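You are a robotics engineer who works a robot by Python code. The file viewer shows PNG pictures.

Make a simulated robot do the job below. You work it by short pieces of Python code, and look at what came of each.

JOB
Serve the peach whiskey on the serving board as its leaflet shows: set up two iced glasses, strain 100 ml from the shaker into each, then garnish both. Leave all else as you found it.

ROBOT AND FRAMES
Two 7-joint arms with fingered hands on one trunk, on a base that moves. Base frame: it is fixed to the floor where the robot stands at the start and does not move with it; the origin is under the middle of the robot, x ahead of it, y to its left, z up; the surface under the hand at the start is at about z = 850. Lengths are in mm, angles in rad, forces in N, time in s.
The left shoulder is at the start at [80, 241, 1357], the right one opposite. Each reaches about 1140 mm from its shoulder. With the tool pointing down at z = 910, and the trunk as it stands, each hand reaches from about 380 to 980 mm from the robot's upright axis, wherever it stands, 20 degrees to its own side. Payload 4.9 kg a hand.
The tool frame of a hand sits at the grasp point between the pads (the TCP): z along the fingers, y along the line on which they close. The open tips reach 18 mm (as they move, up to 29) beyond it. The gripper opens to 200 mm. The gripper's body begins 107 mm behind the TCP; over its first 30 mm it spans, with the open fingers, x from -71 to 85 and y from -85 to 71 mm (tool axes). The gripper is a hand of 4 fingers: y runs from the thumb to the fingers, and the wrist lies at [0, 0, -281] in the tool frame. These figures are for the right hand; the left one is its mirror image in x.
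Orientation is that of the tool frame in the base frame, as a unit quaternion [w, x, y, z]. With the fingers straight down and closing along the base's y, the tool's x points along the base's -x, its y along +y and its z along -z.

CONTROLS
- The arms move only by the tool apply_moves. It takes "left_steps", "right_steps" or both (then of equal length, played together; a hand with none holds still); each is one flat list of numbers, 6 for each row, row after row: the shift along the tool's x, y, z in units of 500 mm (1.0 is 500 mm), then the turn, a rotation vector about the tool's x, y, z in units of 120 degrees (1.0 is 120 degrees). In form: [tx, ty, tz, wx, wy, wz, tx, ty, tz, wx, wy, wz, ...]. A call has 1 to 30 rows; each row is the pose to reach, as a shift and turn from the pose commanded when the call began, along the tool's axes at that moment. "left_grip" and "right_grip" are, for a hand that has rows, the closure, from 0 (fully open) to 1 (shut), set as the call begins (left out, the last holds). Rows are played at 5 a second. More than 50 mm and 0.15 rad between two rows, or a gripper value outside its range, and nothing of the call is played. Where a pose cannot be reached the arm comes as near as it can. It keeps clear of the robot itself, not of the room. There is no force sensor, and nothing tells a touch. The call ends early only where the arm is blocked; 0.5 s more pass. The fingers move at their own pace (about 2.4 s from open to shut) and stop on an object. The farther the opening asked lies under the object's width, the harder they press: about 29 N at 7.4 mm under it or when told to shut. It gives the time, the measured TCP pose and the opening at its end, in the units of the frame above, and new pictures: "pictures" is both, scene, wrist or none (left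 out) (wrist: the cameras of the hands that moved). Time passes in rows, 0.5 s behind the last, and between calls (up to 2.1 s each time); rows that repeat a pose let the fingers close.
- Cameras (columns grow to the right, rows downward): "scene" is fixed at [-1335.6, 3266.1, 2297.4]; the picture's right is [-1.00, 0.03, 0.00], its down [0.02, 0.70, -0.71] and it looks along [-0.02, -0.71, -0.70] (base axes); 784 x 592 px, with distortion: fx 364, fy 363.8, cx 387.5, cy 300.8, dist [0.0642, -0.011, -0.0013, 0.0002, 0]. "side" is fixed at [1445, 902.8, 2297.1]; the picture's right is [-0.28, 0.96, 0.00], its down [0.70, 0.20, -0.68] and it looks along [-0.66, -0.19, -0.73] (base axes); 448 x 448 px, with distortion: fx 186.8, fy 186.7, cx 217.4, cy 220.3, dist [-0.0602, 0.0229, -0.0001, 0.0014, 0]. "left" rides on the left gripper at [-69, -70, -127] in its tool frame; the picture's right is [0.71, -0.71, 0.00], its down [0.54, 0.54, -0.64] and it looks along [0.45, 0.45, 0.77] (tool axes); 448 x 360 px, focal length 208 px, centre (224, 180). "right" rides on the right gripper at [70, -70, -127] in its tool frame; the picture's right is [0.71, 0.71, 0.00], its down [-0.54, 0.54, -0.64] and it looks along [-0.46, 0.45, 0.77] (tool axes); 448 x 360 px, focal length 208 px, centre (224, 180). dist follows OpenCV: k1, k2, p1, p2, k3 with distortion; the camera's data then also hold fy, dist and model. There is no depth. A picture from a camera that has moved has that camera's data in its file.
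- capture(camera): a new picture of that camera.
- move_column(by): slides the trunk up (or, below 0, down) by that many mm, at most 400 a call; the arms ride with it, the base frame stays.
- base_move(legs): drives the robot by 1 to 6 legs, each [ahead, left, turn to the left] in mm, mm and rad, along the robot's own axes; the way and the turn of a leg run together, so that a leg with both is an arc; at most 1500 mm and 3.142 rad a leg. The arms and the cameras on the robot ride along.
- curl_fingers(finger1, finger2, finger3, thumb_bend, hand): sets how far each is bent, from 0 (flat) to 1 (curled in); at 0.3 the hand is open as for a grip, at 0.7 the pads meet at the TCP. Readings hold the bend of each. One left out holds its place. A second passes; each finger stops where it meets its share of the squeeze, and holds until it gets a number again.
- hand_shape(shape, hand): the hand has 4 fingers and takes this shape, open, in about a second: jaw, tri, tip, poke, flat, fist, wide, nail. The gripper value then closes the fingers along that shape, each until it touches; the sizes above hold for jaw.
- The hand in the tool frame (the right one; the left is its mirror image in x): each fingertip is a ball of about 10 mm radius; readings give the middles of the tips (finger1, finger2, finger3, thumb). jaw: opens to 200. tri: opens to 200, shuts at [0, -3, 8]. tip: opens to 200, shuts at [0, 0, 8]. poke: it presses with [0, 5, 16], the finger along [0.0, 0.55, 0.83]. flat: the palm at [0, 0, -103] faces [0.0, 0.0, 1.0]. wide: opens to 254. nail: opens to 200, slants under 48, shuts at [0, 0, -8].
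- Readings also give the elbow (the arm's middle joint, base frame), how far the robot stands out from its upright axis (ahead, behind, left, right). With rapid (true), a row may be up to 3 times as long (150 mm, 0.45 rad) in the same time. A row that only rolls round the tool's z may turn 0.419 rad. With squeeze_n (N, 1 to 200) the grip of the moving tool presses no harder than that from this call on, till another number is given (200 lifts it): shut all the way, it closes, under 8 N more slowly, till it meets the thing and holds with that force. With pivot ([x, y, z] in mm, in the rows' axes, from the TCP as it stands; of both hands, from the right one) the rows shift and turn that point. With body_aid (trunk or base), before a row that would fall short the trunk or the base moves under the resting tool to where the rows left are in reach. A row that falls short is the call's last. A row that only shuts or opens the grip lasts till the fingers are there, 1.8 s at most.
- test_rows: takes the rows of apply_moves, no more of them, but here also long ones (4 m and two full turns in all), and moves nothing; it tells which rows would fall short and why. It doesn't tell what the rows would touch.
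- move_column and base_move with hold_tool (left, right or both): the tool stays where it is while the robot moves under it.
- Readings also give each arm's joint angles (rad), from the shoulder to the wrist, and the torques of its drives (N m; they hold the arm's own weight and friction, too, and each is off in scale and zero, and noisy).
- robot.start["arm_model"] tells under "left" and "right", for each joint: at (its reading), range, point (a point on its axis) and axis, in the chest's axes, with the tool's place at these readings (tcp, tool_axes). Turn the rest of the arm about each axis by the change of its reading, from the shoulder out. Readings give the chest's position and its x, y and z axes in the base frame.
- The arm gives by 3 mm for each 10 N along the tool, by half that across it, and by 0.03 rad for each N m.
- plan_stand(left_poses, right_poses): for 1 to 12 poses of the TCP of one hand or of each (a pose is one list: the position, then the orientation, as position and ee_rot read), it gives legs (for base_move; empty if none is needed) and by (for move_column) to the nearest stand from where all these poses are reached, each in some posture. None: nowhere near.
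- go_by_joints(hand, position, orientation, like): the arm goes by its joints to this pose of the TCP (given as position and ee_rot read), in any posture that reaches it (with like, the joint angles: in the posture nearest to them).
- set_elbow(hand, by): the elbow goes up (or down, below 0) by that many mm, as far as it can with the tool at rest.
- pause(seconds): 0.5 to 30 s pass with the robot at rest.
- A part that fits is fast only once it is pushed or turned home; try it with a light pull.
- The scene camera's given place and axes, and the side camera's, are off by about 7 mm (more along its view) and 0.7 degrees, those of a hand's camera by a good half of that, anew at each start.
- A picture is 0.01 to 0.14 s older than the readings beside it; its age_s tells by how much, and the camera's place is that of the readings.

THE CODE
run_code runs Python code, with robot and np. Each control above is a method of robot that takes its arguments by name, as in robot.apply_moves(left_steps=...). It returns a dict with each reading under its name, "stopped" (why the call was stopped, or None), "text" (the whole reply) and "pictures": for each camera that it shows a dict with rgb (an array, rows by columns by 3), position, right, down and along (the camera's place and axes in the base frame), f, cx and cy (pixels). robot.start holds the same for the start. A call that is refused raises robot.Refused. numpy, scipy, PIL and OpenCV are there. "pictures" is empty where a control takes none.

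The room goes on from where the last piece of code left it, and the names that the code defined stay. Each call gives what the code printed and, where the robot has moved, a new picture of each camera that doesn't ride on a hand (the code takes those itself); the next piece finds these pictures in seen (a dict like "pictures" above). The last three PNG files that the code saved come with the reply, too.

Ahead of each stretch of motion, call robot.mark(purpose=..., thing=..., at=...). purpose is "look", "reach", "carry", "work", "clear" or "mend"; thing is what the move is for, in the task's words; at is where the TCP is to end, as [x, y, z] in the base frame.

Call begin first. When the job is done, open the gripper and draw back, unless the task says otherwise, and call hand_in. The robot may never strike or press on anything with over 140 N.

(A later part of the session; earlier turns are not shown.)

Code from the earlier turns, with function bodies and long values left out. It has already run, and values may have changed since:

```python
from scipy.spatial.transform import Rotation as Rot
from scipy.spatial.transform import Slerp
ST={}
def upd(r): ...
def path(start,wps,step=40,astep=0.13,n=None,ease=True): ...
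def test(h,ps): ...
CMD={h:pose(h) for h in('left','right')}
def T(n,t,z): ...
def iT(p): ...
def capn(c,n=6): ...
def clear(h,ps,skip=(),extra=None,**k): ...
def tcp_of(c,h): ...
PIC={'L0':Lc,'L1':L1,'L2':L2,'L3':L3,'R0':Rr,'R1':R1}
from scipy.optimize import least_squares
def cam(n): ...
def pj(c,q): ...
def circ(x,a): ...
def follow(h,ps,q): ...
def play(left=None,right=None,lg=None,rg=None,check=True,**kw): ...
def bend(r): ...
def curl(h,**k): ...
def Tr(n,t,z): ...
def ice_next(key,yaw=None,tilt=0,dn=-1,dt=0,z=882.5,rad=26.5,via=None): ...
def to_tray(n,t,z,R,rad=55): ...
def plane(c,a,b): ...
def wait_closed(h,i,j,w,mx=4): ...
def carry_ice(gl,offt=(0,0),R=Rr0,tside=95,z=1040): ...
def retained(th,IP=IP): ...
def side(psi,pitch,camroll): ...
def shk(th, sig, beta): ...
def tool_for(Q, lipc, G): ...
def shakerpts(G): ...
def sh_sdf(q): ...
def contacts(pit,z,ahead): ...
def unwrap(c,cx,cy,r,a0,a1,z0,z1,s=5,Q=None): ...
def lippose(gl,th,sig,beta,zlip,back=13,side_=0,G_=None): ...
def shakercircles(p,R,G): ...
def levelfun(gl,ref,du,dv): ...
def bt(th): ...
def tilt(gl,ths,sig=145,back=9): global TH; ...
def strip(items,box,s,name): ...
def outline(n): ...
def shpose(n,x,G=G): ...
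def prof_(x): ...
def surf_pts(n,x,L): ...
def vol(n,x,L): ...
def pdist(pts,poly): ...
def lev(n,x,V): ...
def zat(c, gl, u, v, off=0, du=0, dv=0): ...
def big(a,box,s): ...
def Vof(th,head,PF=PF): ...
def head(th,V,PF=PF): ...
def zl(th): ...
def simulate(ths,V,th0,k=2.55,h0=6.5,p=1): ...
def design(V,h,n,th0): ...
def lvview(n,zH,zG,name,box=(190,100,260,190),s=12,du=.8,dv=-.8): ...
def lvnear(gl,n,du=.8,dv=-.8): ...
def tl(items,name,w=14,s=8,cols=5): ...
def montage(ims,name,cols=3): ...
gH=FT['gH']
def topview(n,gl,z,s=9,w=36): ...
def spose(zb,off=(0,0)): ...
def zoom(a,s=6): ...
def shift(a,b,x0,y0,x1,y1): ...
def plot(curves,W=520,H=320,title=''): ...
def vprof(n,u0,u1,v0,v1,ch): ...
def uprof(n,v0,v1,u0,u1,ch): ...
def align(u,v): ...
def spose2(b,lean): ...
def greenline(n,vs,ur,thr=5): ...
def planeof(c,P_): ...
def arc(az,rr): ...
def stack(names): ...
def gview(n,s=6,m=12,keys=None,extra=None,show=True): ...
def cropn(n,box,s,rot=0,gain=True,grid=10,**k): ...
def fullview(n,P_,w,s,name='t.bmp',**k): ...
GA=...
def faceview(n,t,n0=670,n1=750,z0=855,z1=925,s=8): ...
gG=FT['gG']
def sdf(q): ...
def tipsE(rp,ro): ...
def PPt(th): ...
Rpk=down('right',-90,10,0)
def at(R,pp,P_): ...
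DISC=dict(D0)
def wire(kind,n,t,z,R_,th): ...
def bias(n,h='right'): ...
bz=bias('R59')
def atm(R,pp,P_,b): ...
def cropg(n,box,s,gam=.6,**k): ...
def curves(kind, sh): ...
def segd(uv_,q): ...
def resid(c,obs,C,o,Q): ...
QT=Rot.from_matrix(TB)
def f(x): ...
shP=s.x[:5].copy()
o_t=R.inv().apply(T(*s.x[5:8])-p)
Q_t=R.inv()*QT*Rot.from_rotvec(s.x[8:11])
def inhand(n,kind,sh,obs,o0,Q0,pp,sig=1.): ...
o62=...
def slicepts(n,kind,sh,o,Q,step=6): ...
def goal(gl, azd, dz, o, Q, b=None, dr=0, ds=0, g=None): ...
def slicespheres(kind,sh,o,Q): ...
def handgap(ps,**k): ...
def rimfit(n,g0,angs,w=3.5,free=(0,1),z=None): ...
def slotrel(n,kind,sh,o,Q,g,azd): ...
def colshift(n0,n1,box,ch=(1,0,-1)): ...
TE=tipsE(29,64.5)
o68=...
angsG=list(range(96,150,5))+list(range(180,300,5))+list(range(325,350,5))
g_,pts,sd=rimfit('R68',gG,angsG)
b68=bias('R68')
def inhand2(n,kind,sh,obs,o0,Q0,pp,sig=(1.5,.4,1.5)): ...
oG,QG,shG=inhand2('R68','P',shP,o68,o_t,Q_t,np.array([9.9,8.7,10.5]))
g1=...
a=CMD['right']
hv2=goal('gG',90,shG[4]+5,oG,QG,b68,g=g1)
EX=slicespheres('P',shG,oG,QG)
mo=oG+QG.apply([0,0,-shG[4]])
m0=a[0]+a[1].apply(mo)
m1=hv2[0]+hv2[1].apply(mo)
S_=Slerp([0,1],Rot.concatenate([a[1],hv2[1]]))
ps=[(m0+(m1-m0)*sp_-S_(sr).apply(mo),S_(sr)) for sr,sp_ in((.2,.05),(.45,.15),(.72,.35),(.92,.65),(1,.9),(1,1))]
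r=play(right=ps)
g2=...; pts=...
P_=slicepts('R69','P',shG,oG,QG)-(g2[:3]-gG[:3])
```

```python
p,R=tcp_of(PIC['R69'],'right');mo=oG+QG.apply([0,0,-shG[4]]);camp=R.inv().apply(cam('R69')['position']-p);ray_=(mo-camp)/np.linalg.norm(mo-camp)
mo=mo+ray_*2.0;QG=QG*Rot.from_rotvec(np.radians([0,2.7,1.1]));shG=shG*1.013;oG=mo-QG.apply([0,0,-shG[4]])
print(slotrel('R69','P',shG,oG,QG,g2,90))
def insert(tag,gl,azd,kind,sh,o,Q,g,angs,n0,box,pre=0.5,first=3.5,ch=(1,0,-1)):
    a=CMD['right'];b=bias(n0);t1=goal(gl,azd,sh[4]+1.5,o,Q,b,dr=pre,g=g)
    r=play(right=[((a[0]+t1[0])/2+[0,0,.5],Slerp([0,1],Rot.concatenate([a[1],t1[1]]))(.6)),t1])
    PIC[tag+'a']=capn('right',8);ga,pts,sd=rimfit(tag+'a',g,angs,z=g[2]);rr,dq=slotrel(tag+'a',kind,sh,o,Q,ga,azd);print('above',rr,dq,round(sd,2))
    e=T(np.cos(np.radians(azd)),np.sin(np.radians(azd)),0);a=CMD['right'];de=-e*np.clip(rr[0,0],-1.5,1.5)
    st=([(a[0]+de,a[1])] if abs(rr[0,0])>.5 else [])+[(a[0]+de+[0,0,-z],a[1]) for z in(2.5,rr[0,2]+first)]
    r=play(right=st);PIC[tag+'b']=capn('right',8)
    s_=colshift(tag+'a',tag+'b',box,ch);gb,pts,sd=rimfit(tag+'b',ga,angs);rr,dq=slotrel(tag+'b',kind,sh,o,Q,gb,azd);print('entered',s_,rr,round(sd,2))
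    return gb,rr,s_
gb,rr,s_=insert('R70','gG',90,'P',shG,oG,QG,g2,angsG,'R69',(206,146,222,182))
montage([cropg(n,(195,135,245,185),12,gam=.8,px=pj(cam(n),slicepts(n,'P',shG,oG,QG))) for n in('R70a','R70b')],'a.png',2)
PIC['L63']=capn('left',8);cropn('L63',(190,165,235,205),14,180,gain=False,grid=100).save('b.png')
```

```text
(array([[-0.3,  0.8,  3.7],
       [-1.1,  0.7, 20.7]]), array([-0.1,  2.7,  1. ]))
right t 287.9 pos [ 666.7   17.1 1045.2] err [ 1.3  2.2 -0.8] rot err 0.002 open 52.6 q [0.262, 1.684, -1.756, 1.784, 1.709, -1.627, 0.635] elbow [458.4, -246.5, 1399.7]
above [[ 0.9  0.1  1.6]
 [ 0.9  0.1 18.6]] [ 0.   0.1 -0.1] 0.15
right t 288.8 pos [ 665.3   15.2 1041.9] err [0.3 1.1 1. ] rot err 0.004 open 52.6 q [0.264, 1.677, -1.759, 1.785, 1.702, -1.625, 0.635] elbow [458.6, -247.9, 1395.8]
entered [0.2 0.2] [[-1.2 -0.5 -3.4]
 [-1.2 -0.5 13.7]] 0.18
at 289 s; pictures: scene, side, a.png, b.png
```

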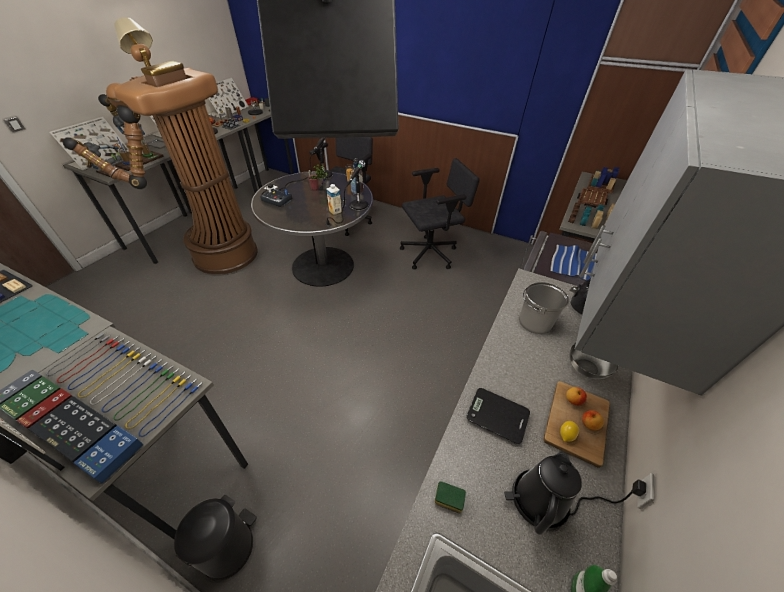

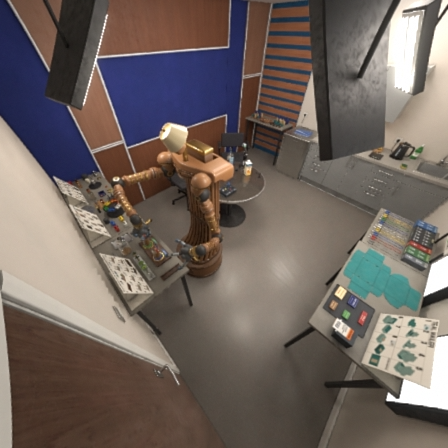

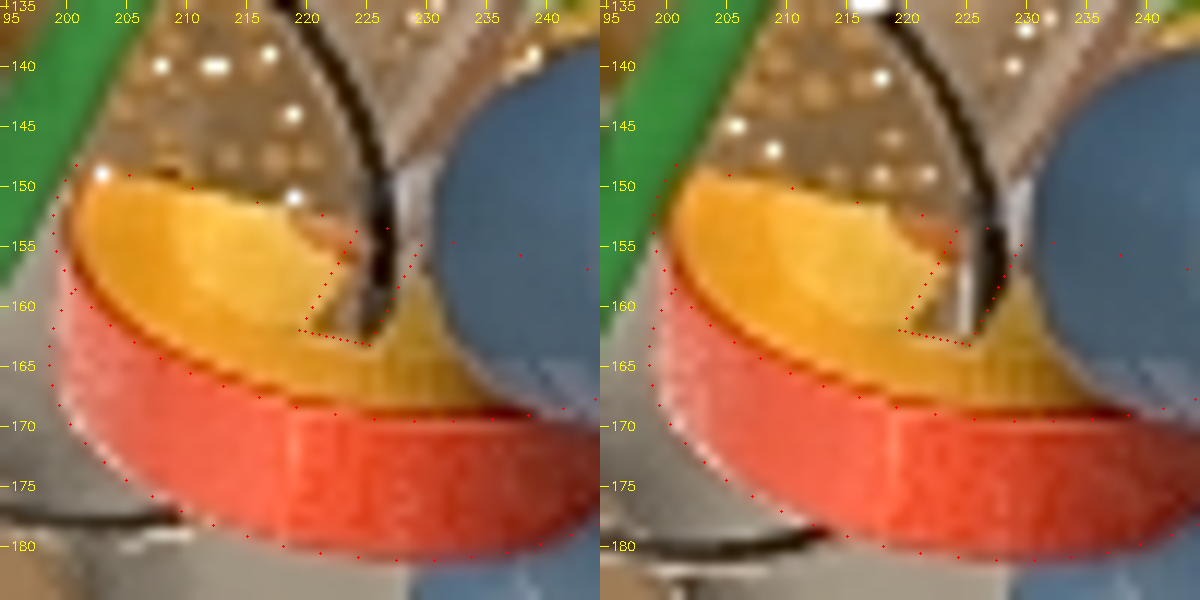

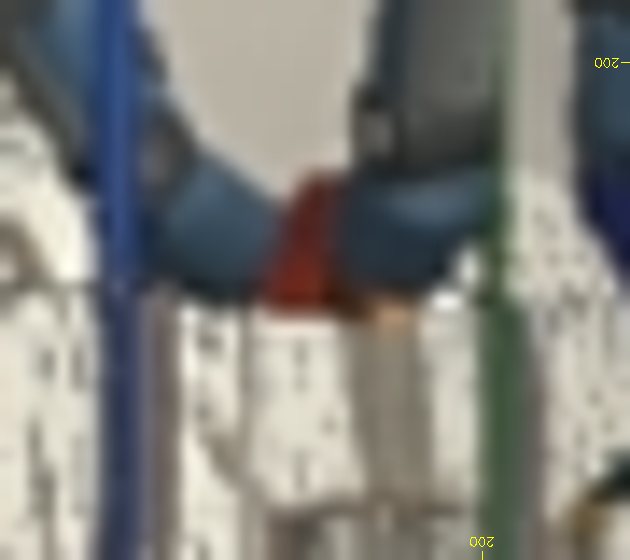

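```python
def home(tag,gl,azd,kind,sh,o,Q,g,angs,rr,n0,box,over=1.0,ch=(1,0,-1)):
    e=T(np.cos(np.radians(azd)),np.sin(np.radians(azd)),0);a=CMD['right'];de=-e*np.clip(rr[0,0],-.9,.9);dz=rr[1,2]+over
    r=play(right=[(a[0]+de*min(1,k/1.5)+[0,0,-dz*s],a[1]) for k,s in enumerate((.15,.4,.65,.85,1),1)])
    PIC[tag]=capn('right',8);s_=colshift(n0,tag,box,ch);g3,pts,sd=rimfit(tag,g,angs);r3,dq=slotrel(tag,kind,sh,o,Q,g3,azd);print('home',s_,r3,round(sd,2));return g3,r3,s_
g3,r3,s_=home('R71','gG',90,'P',shG,oG,QG,gb,angsG,rr,'R70a',(200,156,218,182))
cropg('R71',(165,120,265,200),10,gam=.8,px=pj(cam('R71'),slicepts('R71','P',shG,oG,QG))).save('a.png')
if np.abs(s_).max()<1.5 and r3[1,2]<1.5:
    robot.mark(purpose='clear',thing='peach slice',at=[float(x) for x in CMD['right'][0]+[0,0,60]])
    r=curl('right',finger1=bend(26),finger2=bend(26))
    PIC['R72']=capn('right',8);cropg('R72',(165,120,265,200),10,gam=.8,px=pj(cam('R72'),slicepts('R72','P',shG,oG,QG))).save('b.png')
PIC['L64']=capn('left',8);cropn('L64',(180,155,245,215),12,180,gain=False,grid=100).save('c.png')
```

```text
right t 290.1 pos [ 665.2   17.3 1026.7] err [-0.2  2.4  0.5] rot err 0.004 open 52.6 q [0.26, 1.656, -1.773, 1.782, 1.681, -1.614, 0.639] elbow [460.6, -248.0, 1386.4]
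home [-1.2  0.1] [[ -0.5   0.7 -17. ]
 [ -0.5   0.7   0. ]] 0.18
291.3 None [0.63, 0.64, 0.48, 0.48] [[25.0, 0.2, 11.2], [-0.1, 24.3, 8.8], [-64.6, -0.5, 8.2], [0.5, -64.9, 7.8]]
at 291 s; pictures: scene, side, a.png, b.png, c.png
```

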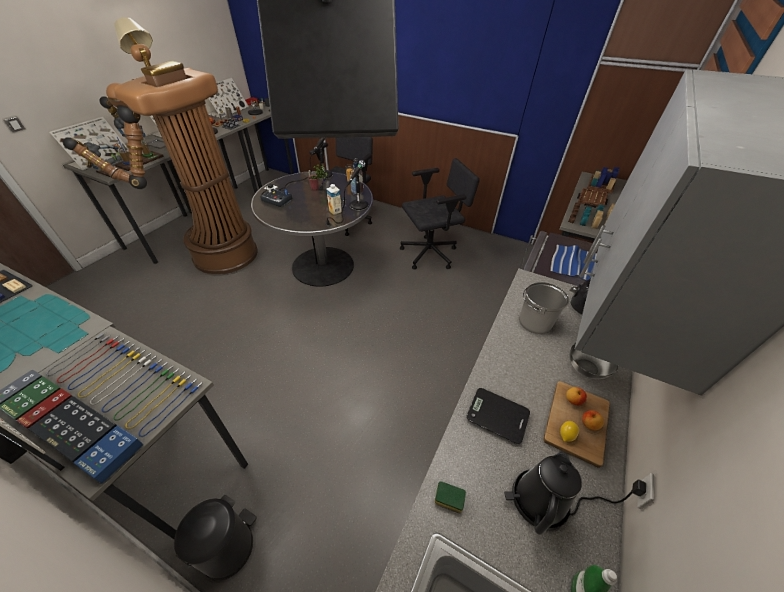

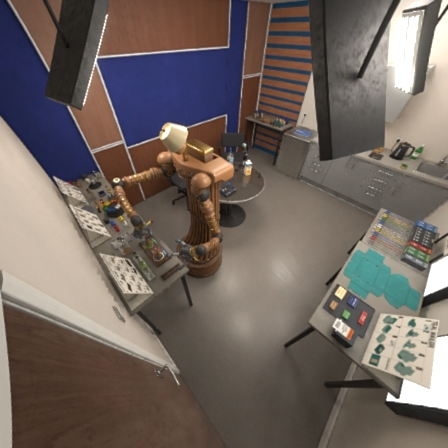

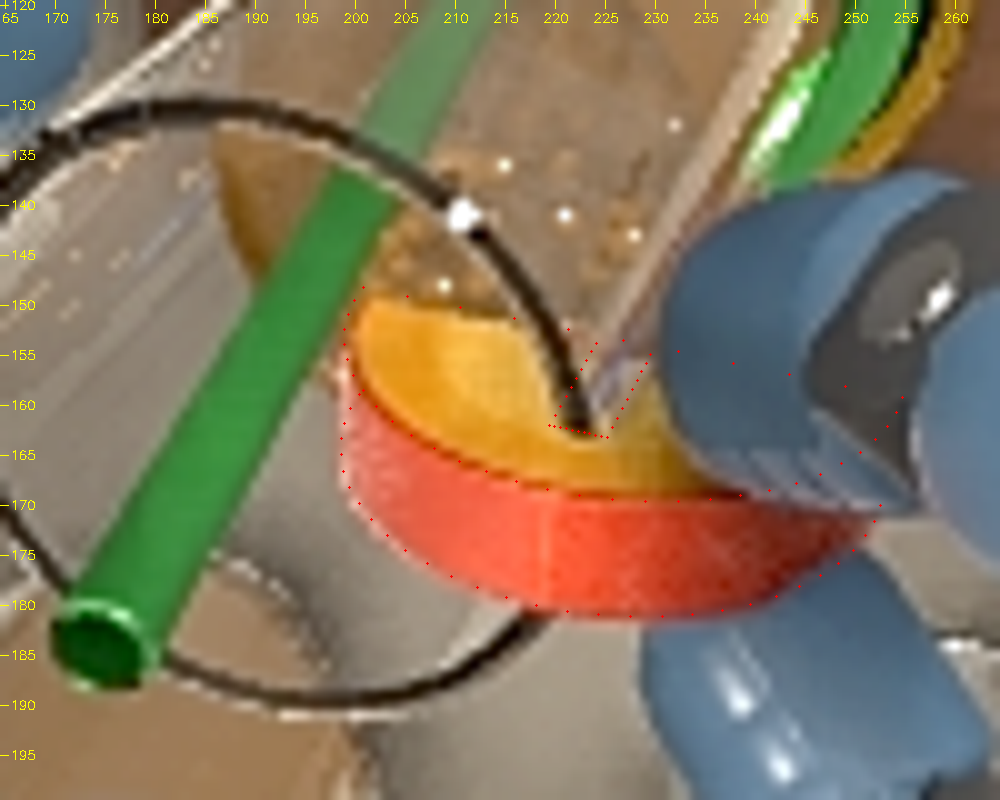

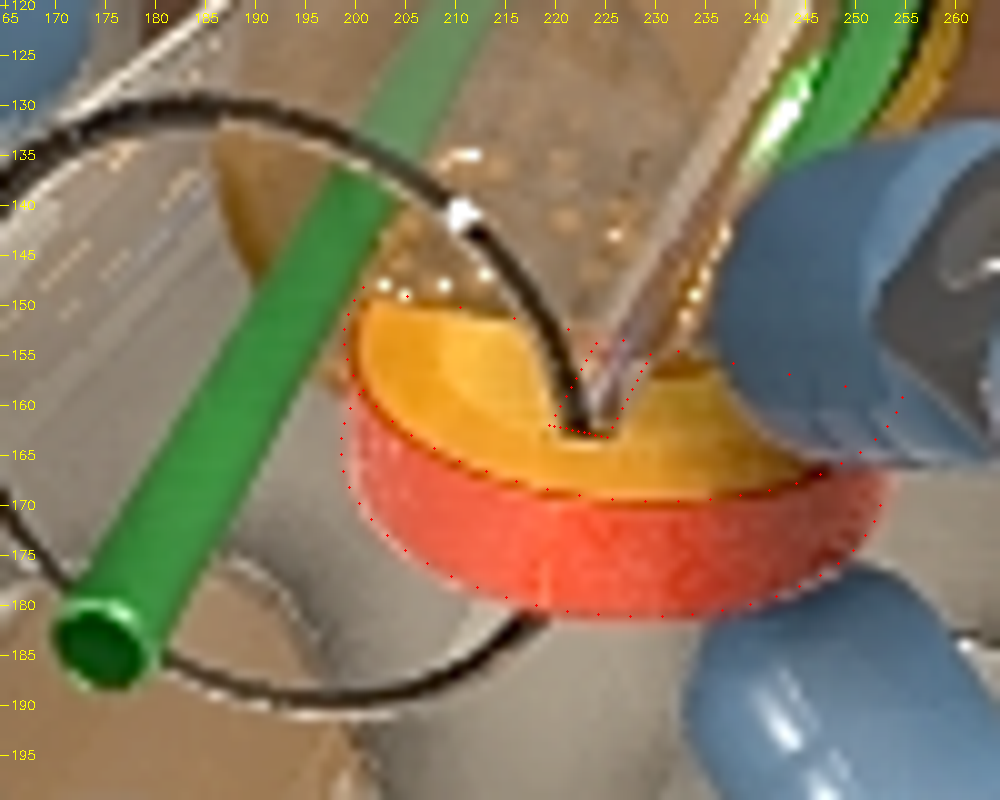

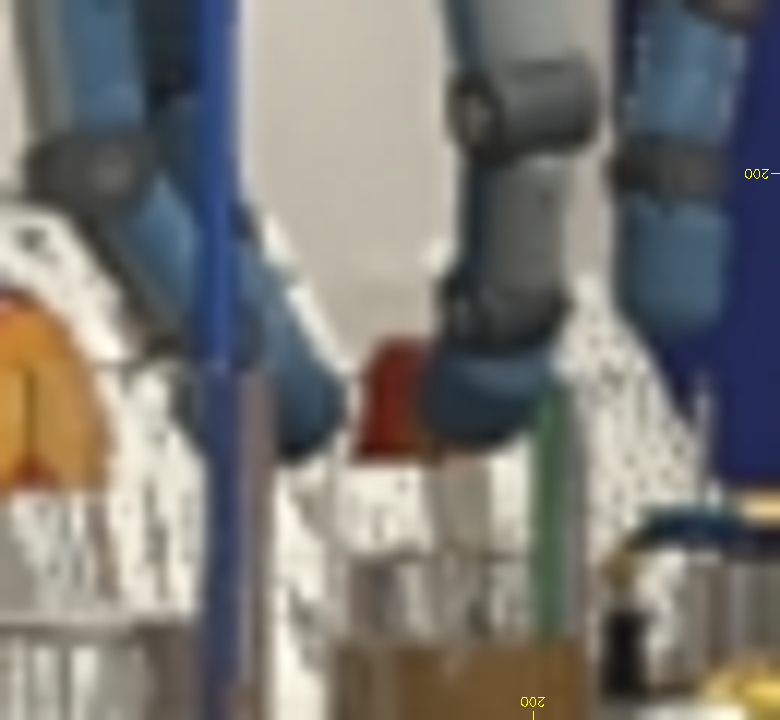

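```python
GA['L1']=['L',709.5,512,887.5,23.5,6.5];GA['L2']=['L',709.5,462,887.5,23.5,6.5]
gview('R67',8,m=15,keys=['L1','L2']).save('a.png');gview('R59',8,m=15,keys=['L1','L2']).save('b.png')
```

```text
at 291 s; pictures: a.png, b.png
```

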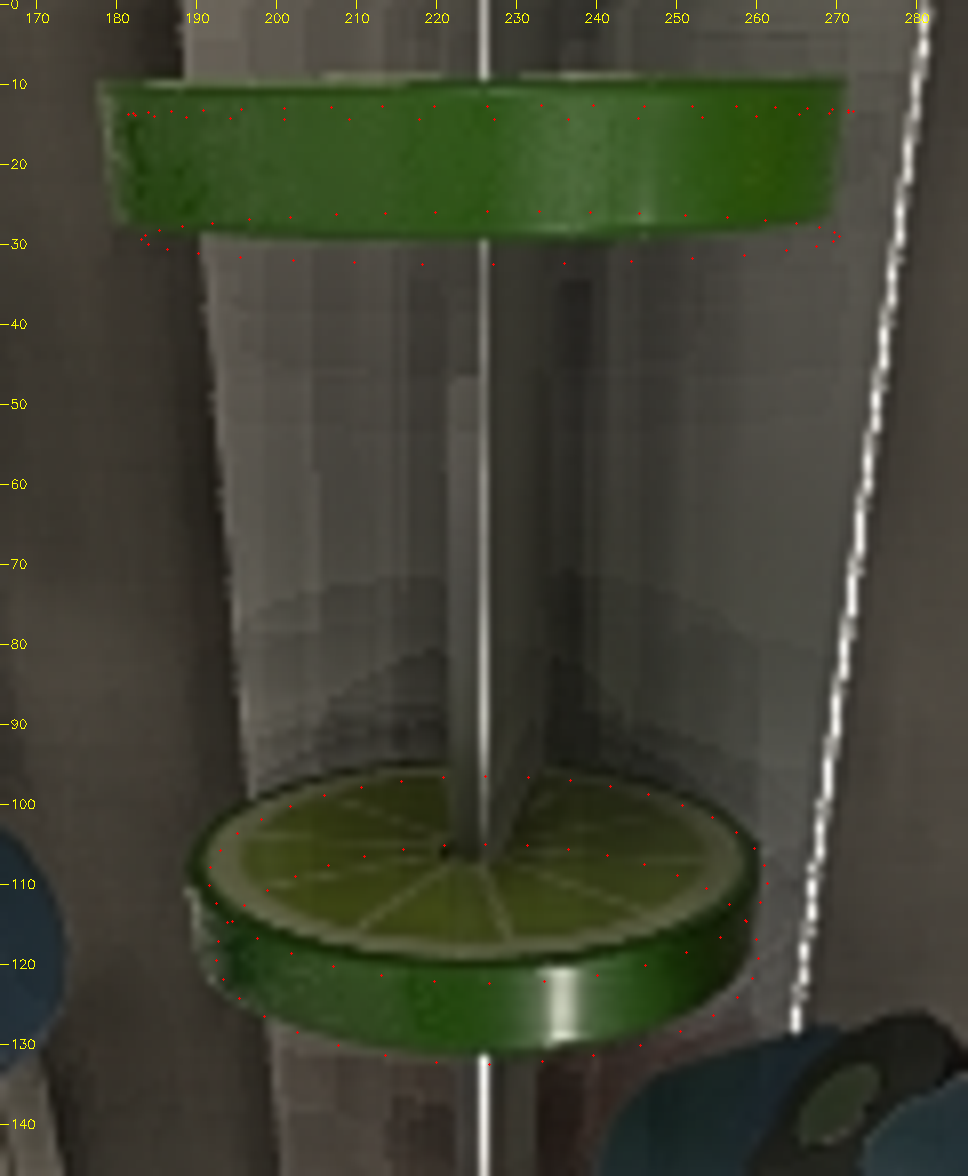

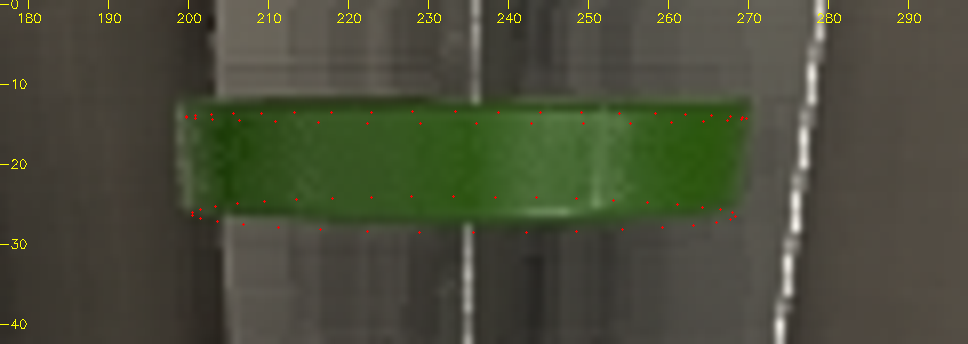

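```python
DISC['PG']=((gG[0],gG[1]+28,1003),0,25.7,11.5);DISC['L1']=((710,511,887.5),1,24,7);DISC['L2']=((710,460.7,887.5),1,24,7)
b67=bias('R67')*0+bz;ppL=np.array([7.7,7.7,9.5]);TE=tipsE(27.5,64.5)
a=CMD['right'];pk=atm(Rpk,ppL,(697.0,511.2,892),bz);S_=Slerp([0,1],Rot.concatenate([a[1],Rpk]))
ps=[(a[0]+T(0,.5,3),a[1]),(a[0]+T(0,1.5,12),a[1])]
ps+=path(ps[-1],[(a[0]+T(-1,6,45),a[1]),(a[0]+T(8,22,82),S_(.03)),(T(640,400,1108),S_(.35)),(T(705,480,1050),S_(.85)),(pk[0]+T(3,-3,75),Rpk),(pk[0]+[0,0,36],Rpk)],step=36)
ps+=[(pk[0]+[0,0,z],Rpk) for z in(19,7,0)]
for p_ in ps:print(np.round(iT(p_[0])),clear('right',[p_],tips=TE))
assert handgap(ps,tips=TE)>25 and min(v[0] for v in clear('right',ps[3:-4],tips=TE).values())>7
robot.mark(purpose='reach',thing='lime wheel',at=[float(x) for x in pk[0]])
r=play(right=ps)
print(r['right_fingertips'])
PIC['R73']=capn('right',10);PIC['L65']=capn('left',8)
GA['L1']=['L',710,511,887.5,24,7]
cropg('R73',(185,130,275,200),15,gam=.8,px=pj(cam('R73'),wire(*GA['L1']))).save('a.png')
cropn('L65',(185,140,285,230),9,180,gain=False,grid=100).save('b.png')
```

```text
[ 569.  346. 1029.] {'glassG': (11, 0), 'strawG': (14, 0), 'PG': (2, 0)}
[ 569.  347. 1038.] {'glassG': (14, 0), 'strawG': (16, 0), 'PG': (3, 0)}
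[ 568.  350. 1060.] {'glassG': (28, 0), 'strawG': (14, 0), 'PG': (17, 0)}
[ 571.  361. 1097.] {'strawG': (16, 0), 'PG': (53, 0)}
[ 584.  371. 1108.] {'strawG': (24, 0)}
[ 600.  380. 1108.] {'strawG': (31, 0)}
[ 618.  389. 1108.] {'strawG': (50, 0)}
[ 635.  397. 1108.] {}
[ 650.  407. 1107.] {}
[ 664.  420. 1102.] {}
[ 677.  434. 1094.] {}
[ 688.  449. 1082.] {}
[ 697.  464. 1069.] {}
[ 704.  478. 1053.] {}
[ 709.  491. 1029.] {}
[710. 505. 992.] {'glassH': (55, 0), 'M1': (46, 0), 'leaflet': (56, 0), 'L1': (60, 0)}
[708. 509. 957.] {'glassH': (47, 0), 'M1': (34, 0), 'leaflet': (42, 0), 'plate': (49, 0), 'L1': (29, 0), 'L2': (34, 0), 'PH': (59, 0)}
[707. 510. 941.] {'glassH': (37, 0), 'M1': (30, 0), 'leaflet': (35, 0), 'plate': (35, 0), 'L1': (16, 0), 'L2': (24, 0), 'PH': (49, 0)}
[707. 510. 924.] {'glassH': (26, 0), 'M1': (27, 0), 'table': (51, 0), 'board': (60, 0), 'rack': (47, 0), 'leaflet': (27, 0), 'plate': (21, 0), 'L1': (7, 0), 'L2': (16, 0), 'PH': (42, 0)}
[707. 510. 912.] {'glassH': (20, 0), 'M1': (25, 0), 'table': (39, 0), 'board': (51, 0), 'rack': (35, 0), 'leaflet': (21, 0), 'plate': (13, 0), 'L1': (5, 0), 'L2': (12, 0), 'PH': (40, 0)}
[707. 510. 905.] {'glassH': (18, 0), 'M1': (24, 0), 'table': (32, 0), 'board': (46, 0), 'rack': (28, 0), 'leaflet': (17, 0), 'plate': (10, 0), 'L1': (5, 0), 'L2': (9, 0), 'PH': (39, 0)}
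right t 295.9 pos [866.9  90.  905.7] err [-0.1  1.7  1. ] rot err 0.004 open 55.4 q [-0.002, 1.457, -1.824, 1.316, 1.339, -1.262, -0.962] elbow [520.0, -148.8, 1297.0]
[[26.9, -0.1, 7.8], [0.3, 27.1, 7.9], [-64.6, -0.5, 8.2], [0.5, -64.9, 7.8]]
at 296 s; pictures: scene, side, a.png, b.png
```

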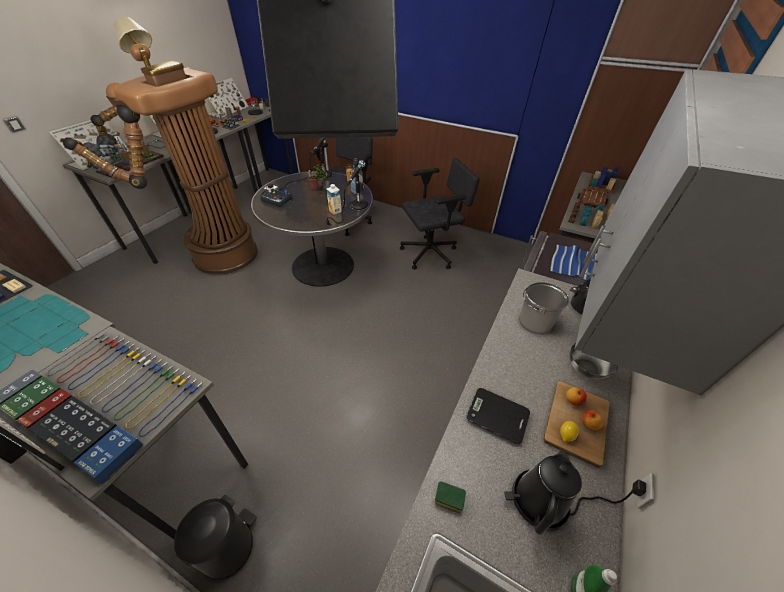

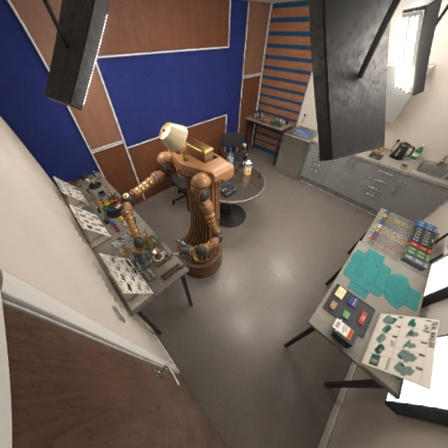

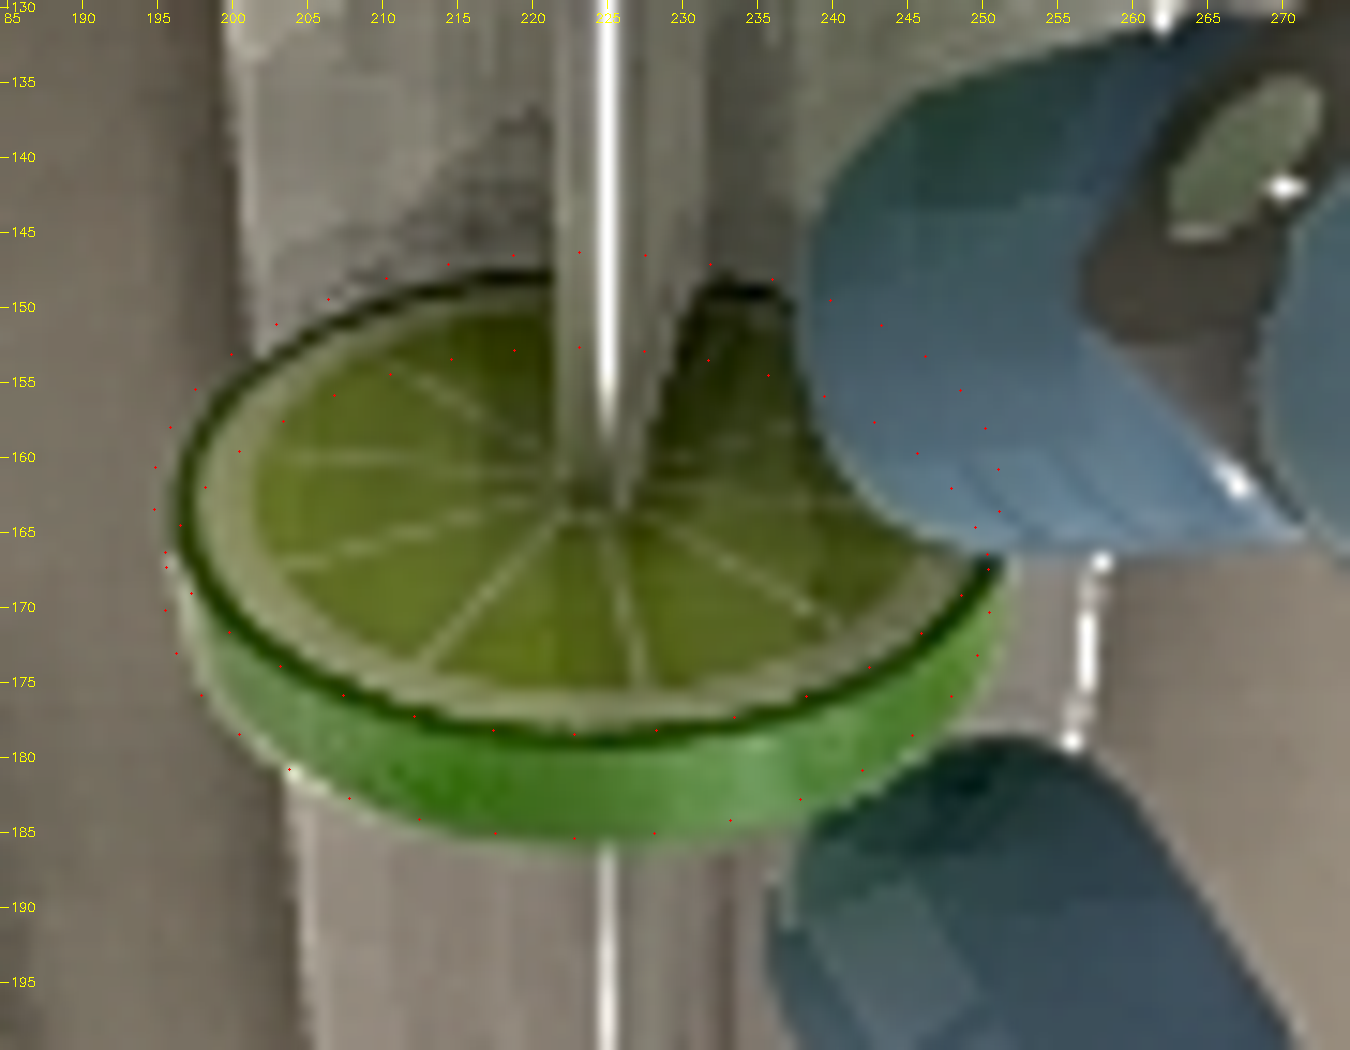

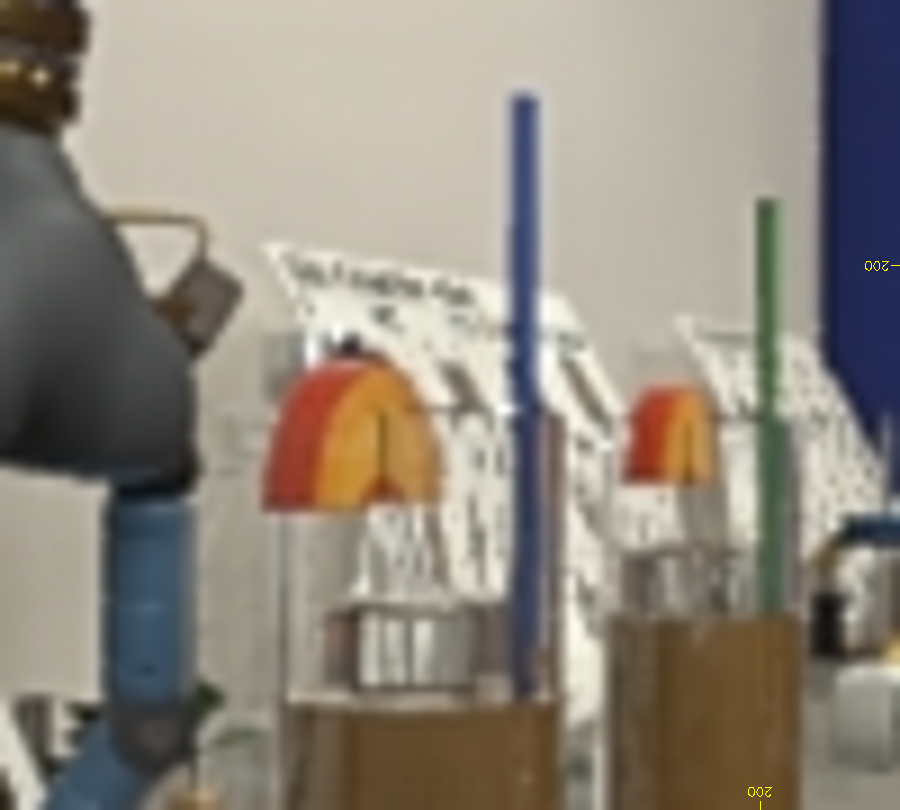

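```python
o73=dict(near=[(217.8,147.4),(207.8,149.5),(199.8,154.3),(196,162.2),(200.5,172.5),(211.2,177.8),(224.5,179.5),(237.8,177.2),(247.2,172.5),(235.2,148.4)],far=[(197.2,173.5),(204.5,181.5),(224.5,186),(237.8,184.2),(247.8,177.8)],tp=[(226.6,163.8)],tf=[(220.5,163.5)],sp=[(231,149)])
c=cam('R73')
def f(x): return np.r_[resid(c,o73,curves('L',np.r_[x[:4],x[0]-x[1]]),T(*x[4:7]),QT*Rot.from_rotvec(x[7:10])),(x[6]-887.5)/1.,x[7]/.02,x[8]/.05,x[9]/.05]
s=least_squares(f,[24,0,7,2.6,710,511,887.5,0,0,0]);print(np.round(s.x,2),np.round(np.degrees(s.x[7:]),1),np.round(s.fun,1));shL=np.r_[s.x[:4],s.x[0]-s.x[1]]
p,R=tcp_of(PIC['R73'],'right');oL0=R.inv().apply(T(*s.x[4:7])-p);QL0=R.inv()*QT*Rot.from_rotvec(s.x[7:10]);print(oL0)
r=curl('right',finger1=bend(11.3),finger2=bend(11.3))
F=np.array(r['right_fingertips'])
if max(F[0,0],F[1,1])>17.3:
    r=upd(robot.pause(seconds=0.7));print(r['right_fingertips'])
a=CMD['right'];DISC.pop('L1')
robot.mark(purpose='carry',thing='lime wheel onto the host glass',at=[float(x) for x in T(gH[0],gH[1]-33,1033)])
r=play(right=[(a[0]+[0,0,z],a[1]) for z in(1,5,13,24,37,48,55)]);print(r['right_fingertips'])
PIC['R74']=capn('right',14);PIC['L66']=capn('left',10)
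cropg('R74',(188,135,268,195),17,gam=.8,px=pj(cam('R74'),slicepts('R74','L',shL,oL0,QL0,12))).save('a.png')
cropn('L66',(280,125,335,175),15,0,gain=True,grid=5,px=pj(cam('L66'),slicepts('R74','L',shL,oL0,QL0,12))+[.8,-.8]).save('b.png')
```

```text
[ 24.7  -3.2   7.    2.7 709.7 513.9 887.5  -0.    0.   -0. ] [-0.1  0.1 -0. ] [-0.1  0.3  0.3 -0.3  0.2  0.1  0.1 -0.2 -0.1 -0.1 -0.1  0.2 -0.2  0.2
 -0.2 -0.1  0.1 -0.2 -0.2  0.1  0.  -0.1  0.  -0. ]
[-2.7  1.3 16.2]
297.2 None [0.65, 0.65, 0.48, 0.48] [[21.7, 0.1, 7.9], [-0.1, 22.5, 9.1], [-64.6, -0.5, 8.2], [0.5, -64.9, 7.8]]
[[18.0, 0.2, 9.1], [0.6, 17.7, 8.9], [-64.6, -0.5, 8.2], [0.5, -64.9, 7.8]]
right t 299.7 pos [867.7  89.7 960.5] err [0.7 1.4 0.8] rot err 0.004 open 52.1 q [0.016, 1.522, -1.777, 1.363, 1.382, -1.325, -0.958] elbow [520.2, -155.1, 1327.0]
[[17.4, 0.3, 9.6], [0.5, 16.2, 9.7], [-64.6, -0.5, 8.2], [0.5, -64.9, 7.8]]
at 300 s; pictures: scene, side, a.png, b.png
```

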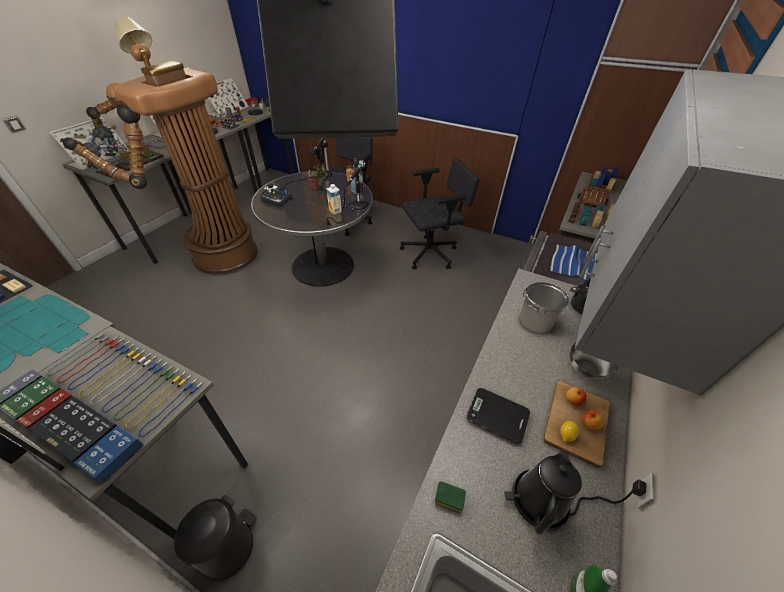

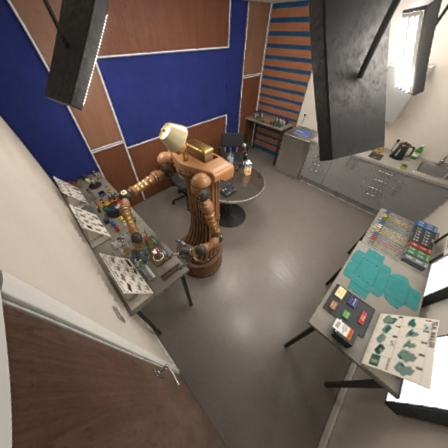

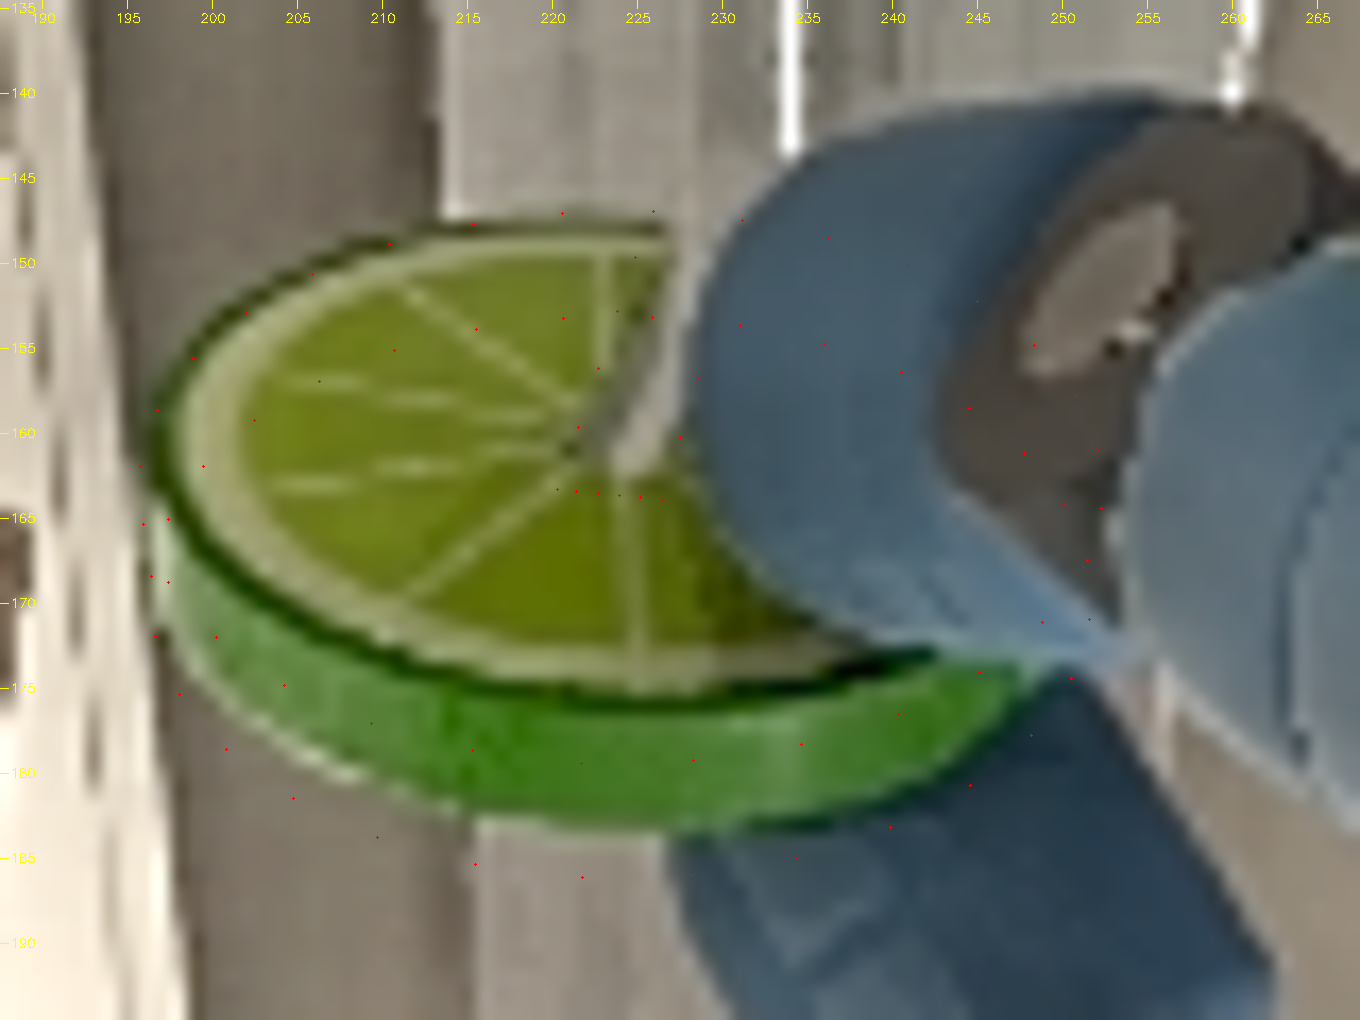

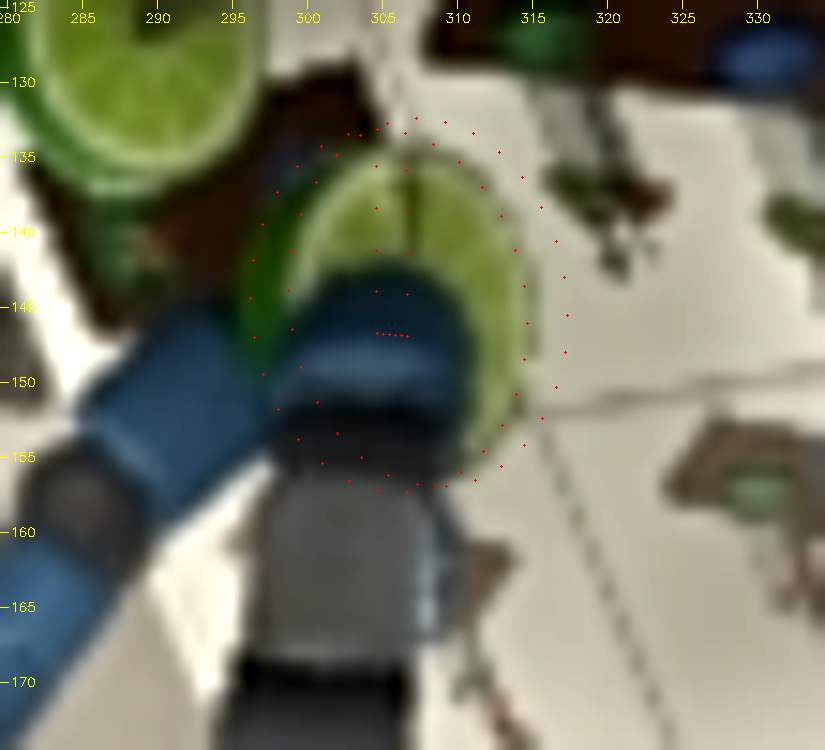

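```python
def curves2(kind,sh):
    C=curves(kind,sh);s=np.linspace(0,1,30);C['scf']=np.c_[s*0,s*0+sh[2]/2,-sh[4]*s];return C
def inhand3(n,kind,sh,obs,o0,Q0,pp,nl=None,obsl=None,sig=(1.5,.4,1.5)):
    c=cam(n);p,R=tcp_of(PIC[n],'right');pl=Q0.inv().apply(pp-o0);pl[1]=0
    def f(x):
        C=curves2(kind,sh*(1+x[6]));o=o0+x[:3];Q=Q0*Rot.from_rotvec(x[3:6])
        rl=resid(cam(nl),{k:[(u-.8,v+.8) for u,v in w] for k,w in obsl.items()},C,p+R.apply(o)+x[7:10],R*Q)/.3 if nl else []
        return np.r_[resid(c,obs,C,p+R.apply(o),R*Q)/.3,rl,Q.inv().apply(o+Q.apply(pl)-pp)/np.array(sig),x[3:6]/.2,x[6]/.1,x[7:10]/1.5]
    s=least_squares(f,np.zeros(10));print('shift',np.round(s.x[:3],1),'tilt,roll,yaw',np.round(np.degrees(s.x[3:6]),1),'scale %.3f'%s.x[6],'Loff',np.round(s.x[7:],1),'res',np.round(s.fun[:-10]*.3,1),np.round(s.fun[-10:-7],1))
    return o0+s.x[:3],Q0*Rot.from_rotvec(s.x[3:6]),sh*(1+s.x[6])
o74=dict(near=[(222.8,147.1),(213.4,147.6),(205.1,150.1),(198.7,154.8),(196.2,160.4),(199.3,167.4),(208.1,173.4),(216.9,175.9),(225.7,176.6),(234.6,175.7),(242.2,173.2)],far=[(197.2,171.6),(204,178.3),(214,182.3),(225.1,183.5),(237.5,182.3),(246.3,177.1)],tf=[(220.1,161.6)],tp=[(225.7,162.6)],sf=[(224.3,152.7),(227,147.8)])
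l66=dict(far=[(306.8,134),(312.2,137.2),(315.5,144.5),(314.5,152.5)],near=[(299.5,136.5),(295.5,144.5)],scf=[(306.8,135.8),(307,140.8)])
_=inhand3('R74','L',shL,o74,oL0,QL0,np.array([8.9,8.2,9.6]))
o1,Q1,sh1=inhand3('R74','L',shL,o74,oL0,QL0,np.array([8.9,8.2,9.6]),'L66',l66);print(sh1)
cropg('R74',(188,135,268,195),15,gam=.8,px=pj(cam('R74'),slicepts('R74','L',sh1,o1,Q1,12))).save('a.png')
EX=slicespheres('L',sh1,o1,Q1)
hv=goal('gH',-90,sh1[4]+7,o1,Q1);print(iT(hv[0]),iT(hv[1].apply([0,0,1])),clear('right',[hv],extra=EX),clear('right',[goal('gH',-90,0,o1,Q1)]))
a=CMD['right'];S_=Slerp([0,1],Rot.concatenate([a[1],hv[1]]))
ps=path(a,[(T(700,500,1010),S_(.12)),(T(660,460,1090),S_(.6)),(hv[0]+T(26,-30,58),S_(.97)),(hv[0]+T(2,-8,36),hv[1]),(hv[0]+[0,0,14],hv[1]),hv],step=32)
for p_ in ps:print(np.round(iT(p_[0])),clear('right',[p_],extra=EX))
print(handgap(ps),test('right',ps)[:40]);q=follow('right',ps,ST['right_joint angles'])
```

```text
shift [ 2.  -2.6 -2.3] tilt,roll,yaw [ 2.8  3.6 -1.7] scale -0.042 Loff [0. 0. 0.] res [-0.1  0.1  0.1 -0.1 -0.1 -0.3 -0.   0.  -0.  -0.1 -0.3  0.2  0.1  0.1
  0.   0.5 -0.1 -0.1 -0.   0.3 -0.  -0.1  0.1] [0.1 0.9 2.2]
shift [ 1.9 -2.4 -2. ] tilt,roll,yaw [ 2.8  3.7 -1.4] scale -0.037 Loff [-0.2  0.3 -0. ] res [-0.2  0.1  0.1 -0.1 -0.2 -0.4 -0.1  0.   0.  -0.  -0.2  0.2  0.   0.1
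  0.   0.5 -0.1 -0.  -0.   0.3 -0.1 -0.1  0.1 -0.2  0.2 -0.1 -0.3  0.
 -0.2 -0.1  0.1] [0.1 1.1 2. ]
[23.8 -3.1  6.8  2.6 26.9]
[ 564.9  460.9 1064.6] [ 0.   0.2 -1. ] {'glassH': (8, 0), 'strawH': (15, 0), 'PH': (23, 0)} {'glassH': (4, 0), 'strawH': (15, 0), 'strawG': (57, 0), 'PH': (31, 0), 'PG': (58, 0)}
[705. 506. 980.] {'glassH': (53, 0), 'M1': (43, 0), 'leaflet': (55, 0), 'plate': (53, 0), 'L2': (51, 0)}
[ 700.  500. 1008.] {'glassH': (53, 0)}
[ 696.  494. 1027.] {'glassH': (53, 0)}
[ 690.  488. 1043.] {'glassH': (54, 0)}
[ 685.  481. 1056.] {'glassH': (57, 0)}
[ 678.  474. 1068.] {}
[ 671.  467. 1079.] {}
[ 662.  461. 1088.] {}
[ 651.  455. 1097.] {}
[ 636.  447. 1107.] {'strawH': (59, 0)}
[ 619.  440. 1115.] {'strawH': (41, 0)}
[ 603.  434. 1121.] {'strawH': (33, 0)}
[ 590.  431. 1123.] {'strawH': (33, 0)}
[ 570.  449. 1106.] {'glassH': (50, 0), 'strawH': (20, 0)}
[ 565.  461. 1078.] {'glassH': (22, 0), 'strawH': (15, 0), 'PH': (33, 0)}
[ 565.  461. 1065.] {'glassH': (8, 0), 'strawH': (15, 0), 'PH': (23, 0)}
117.80557461264024 every row is in reach
right fingertips a
[0.36, 1.6, -1.64, 1.93, 1.52, -1.25, -2.36] err 0.000 elbow [ 515.  -19. 1368.] wrist [ 553.  393. 1337.]
at 300 s; pictures: scene, side, a.png
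```

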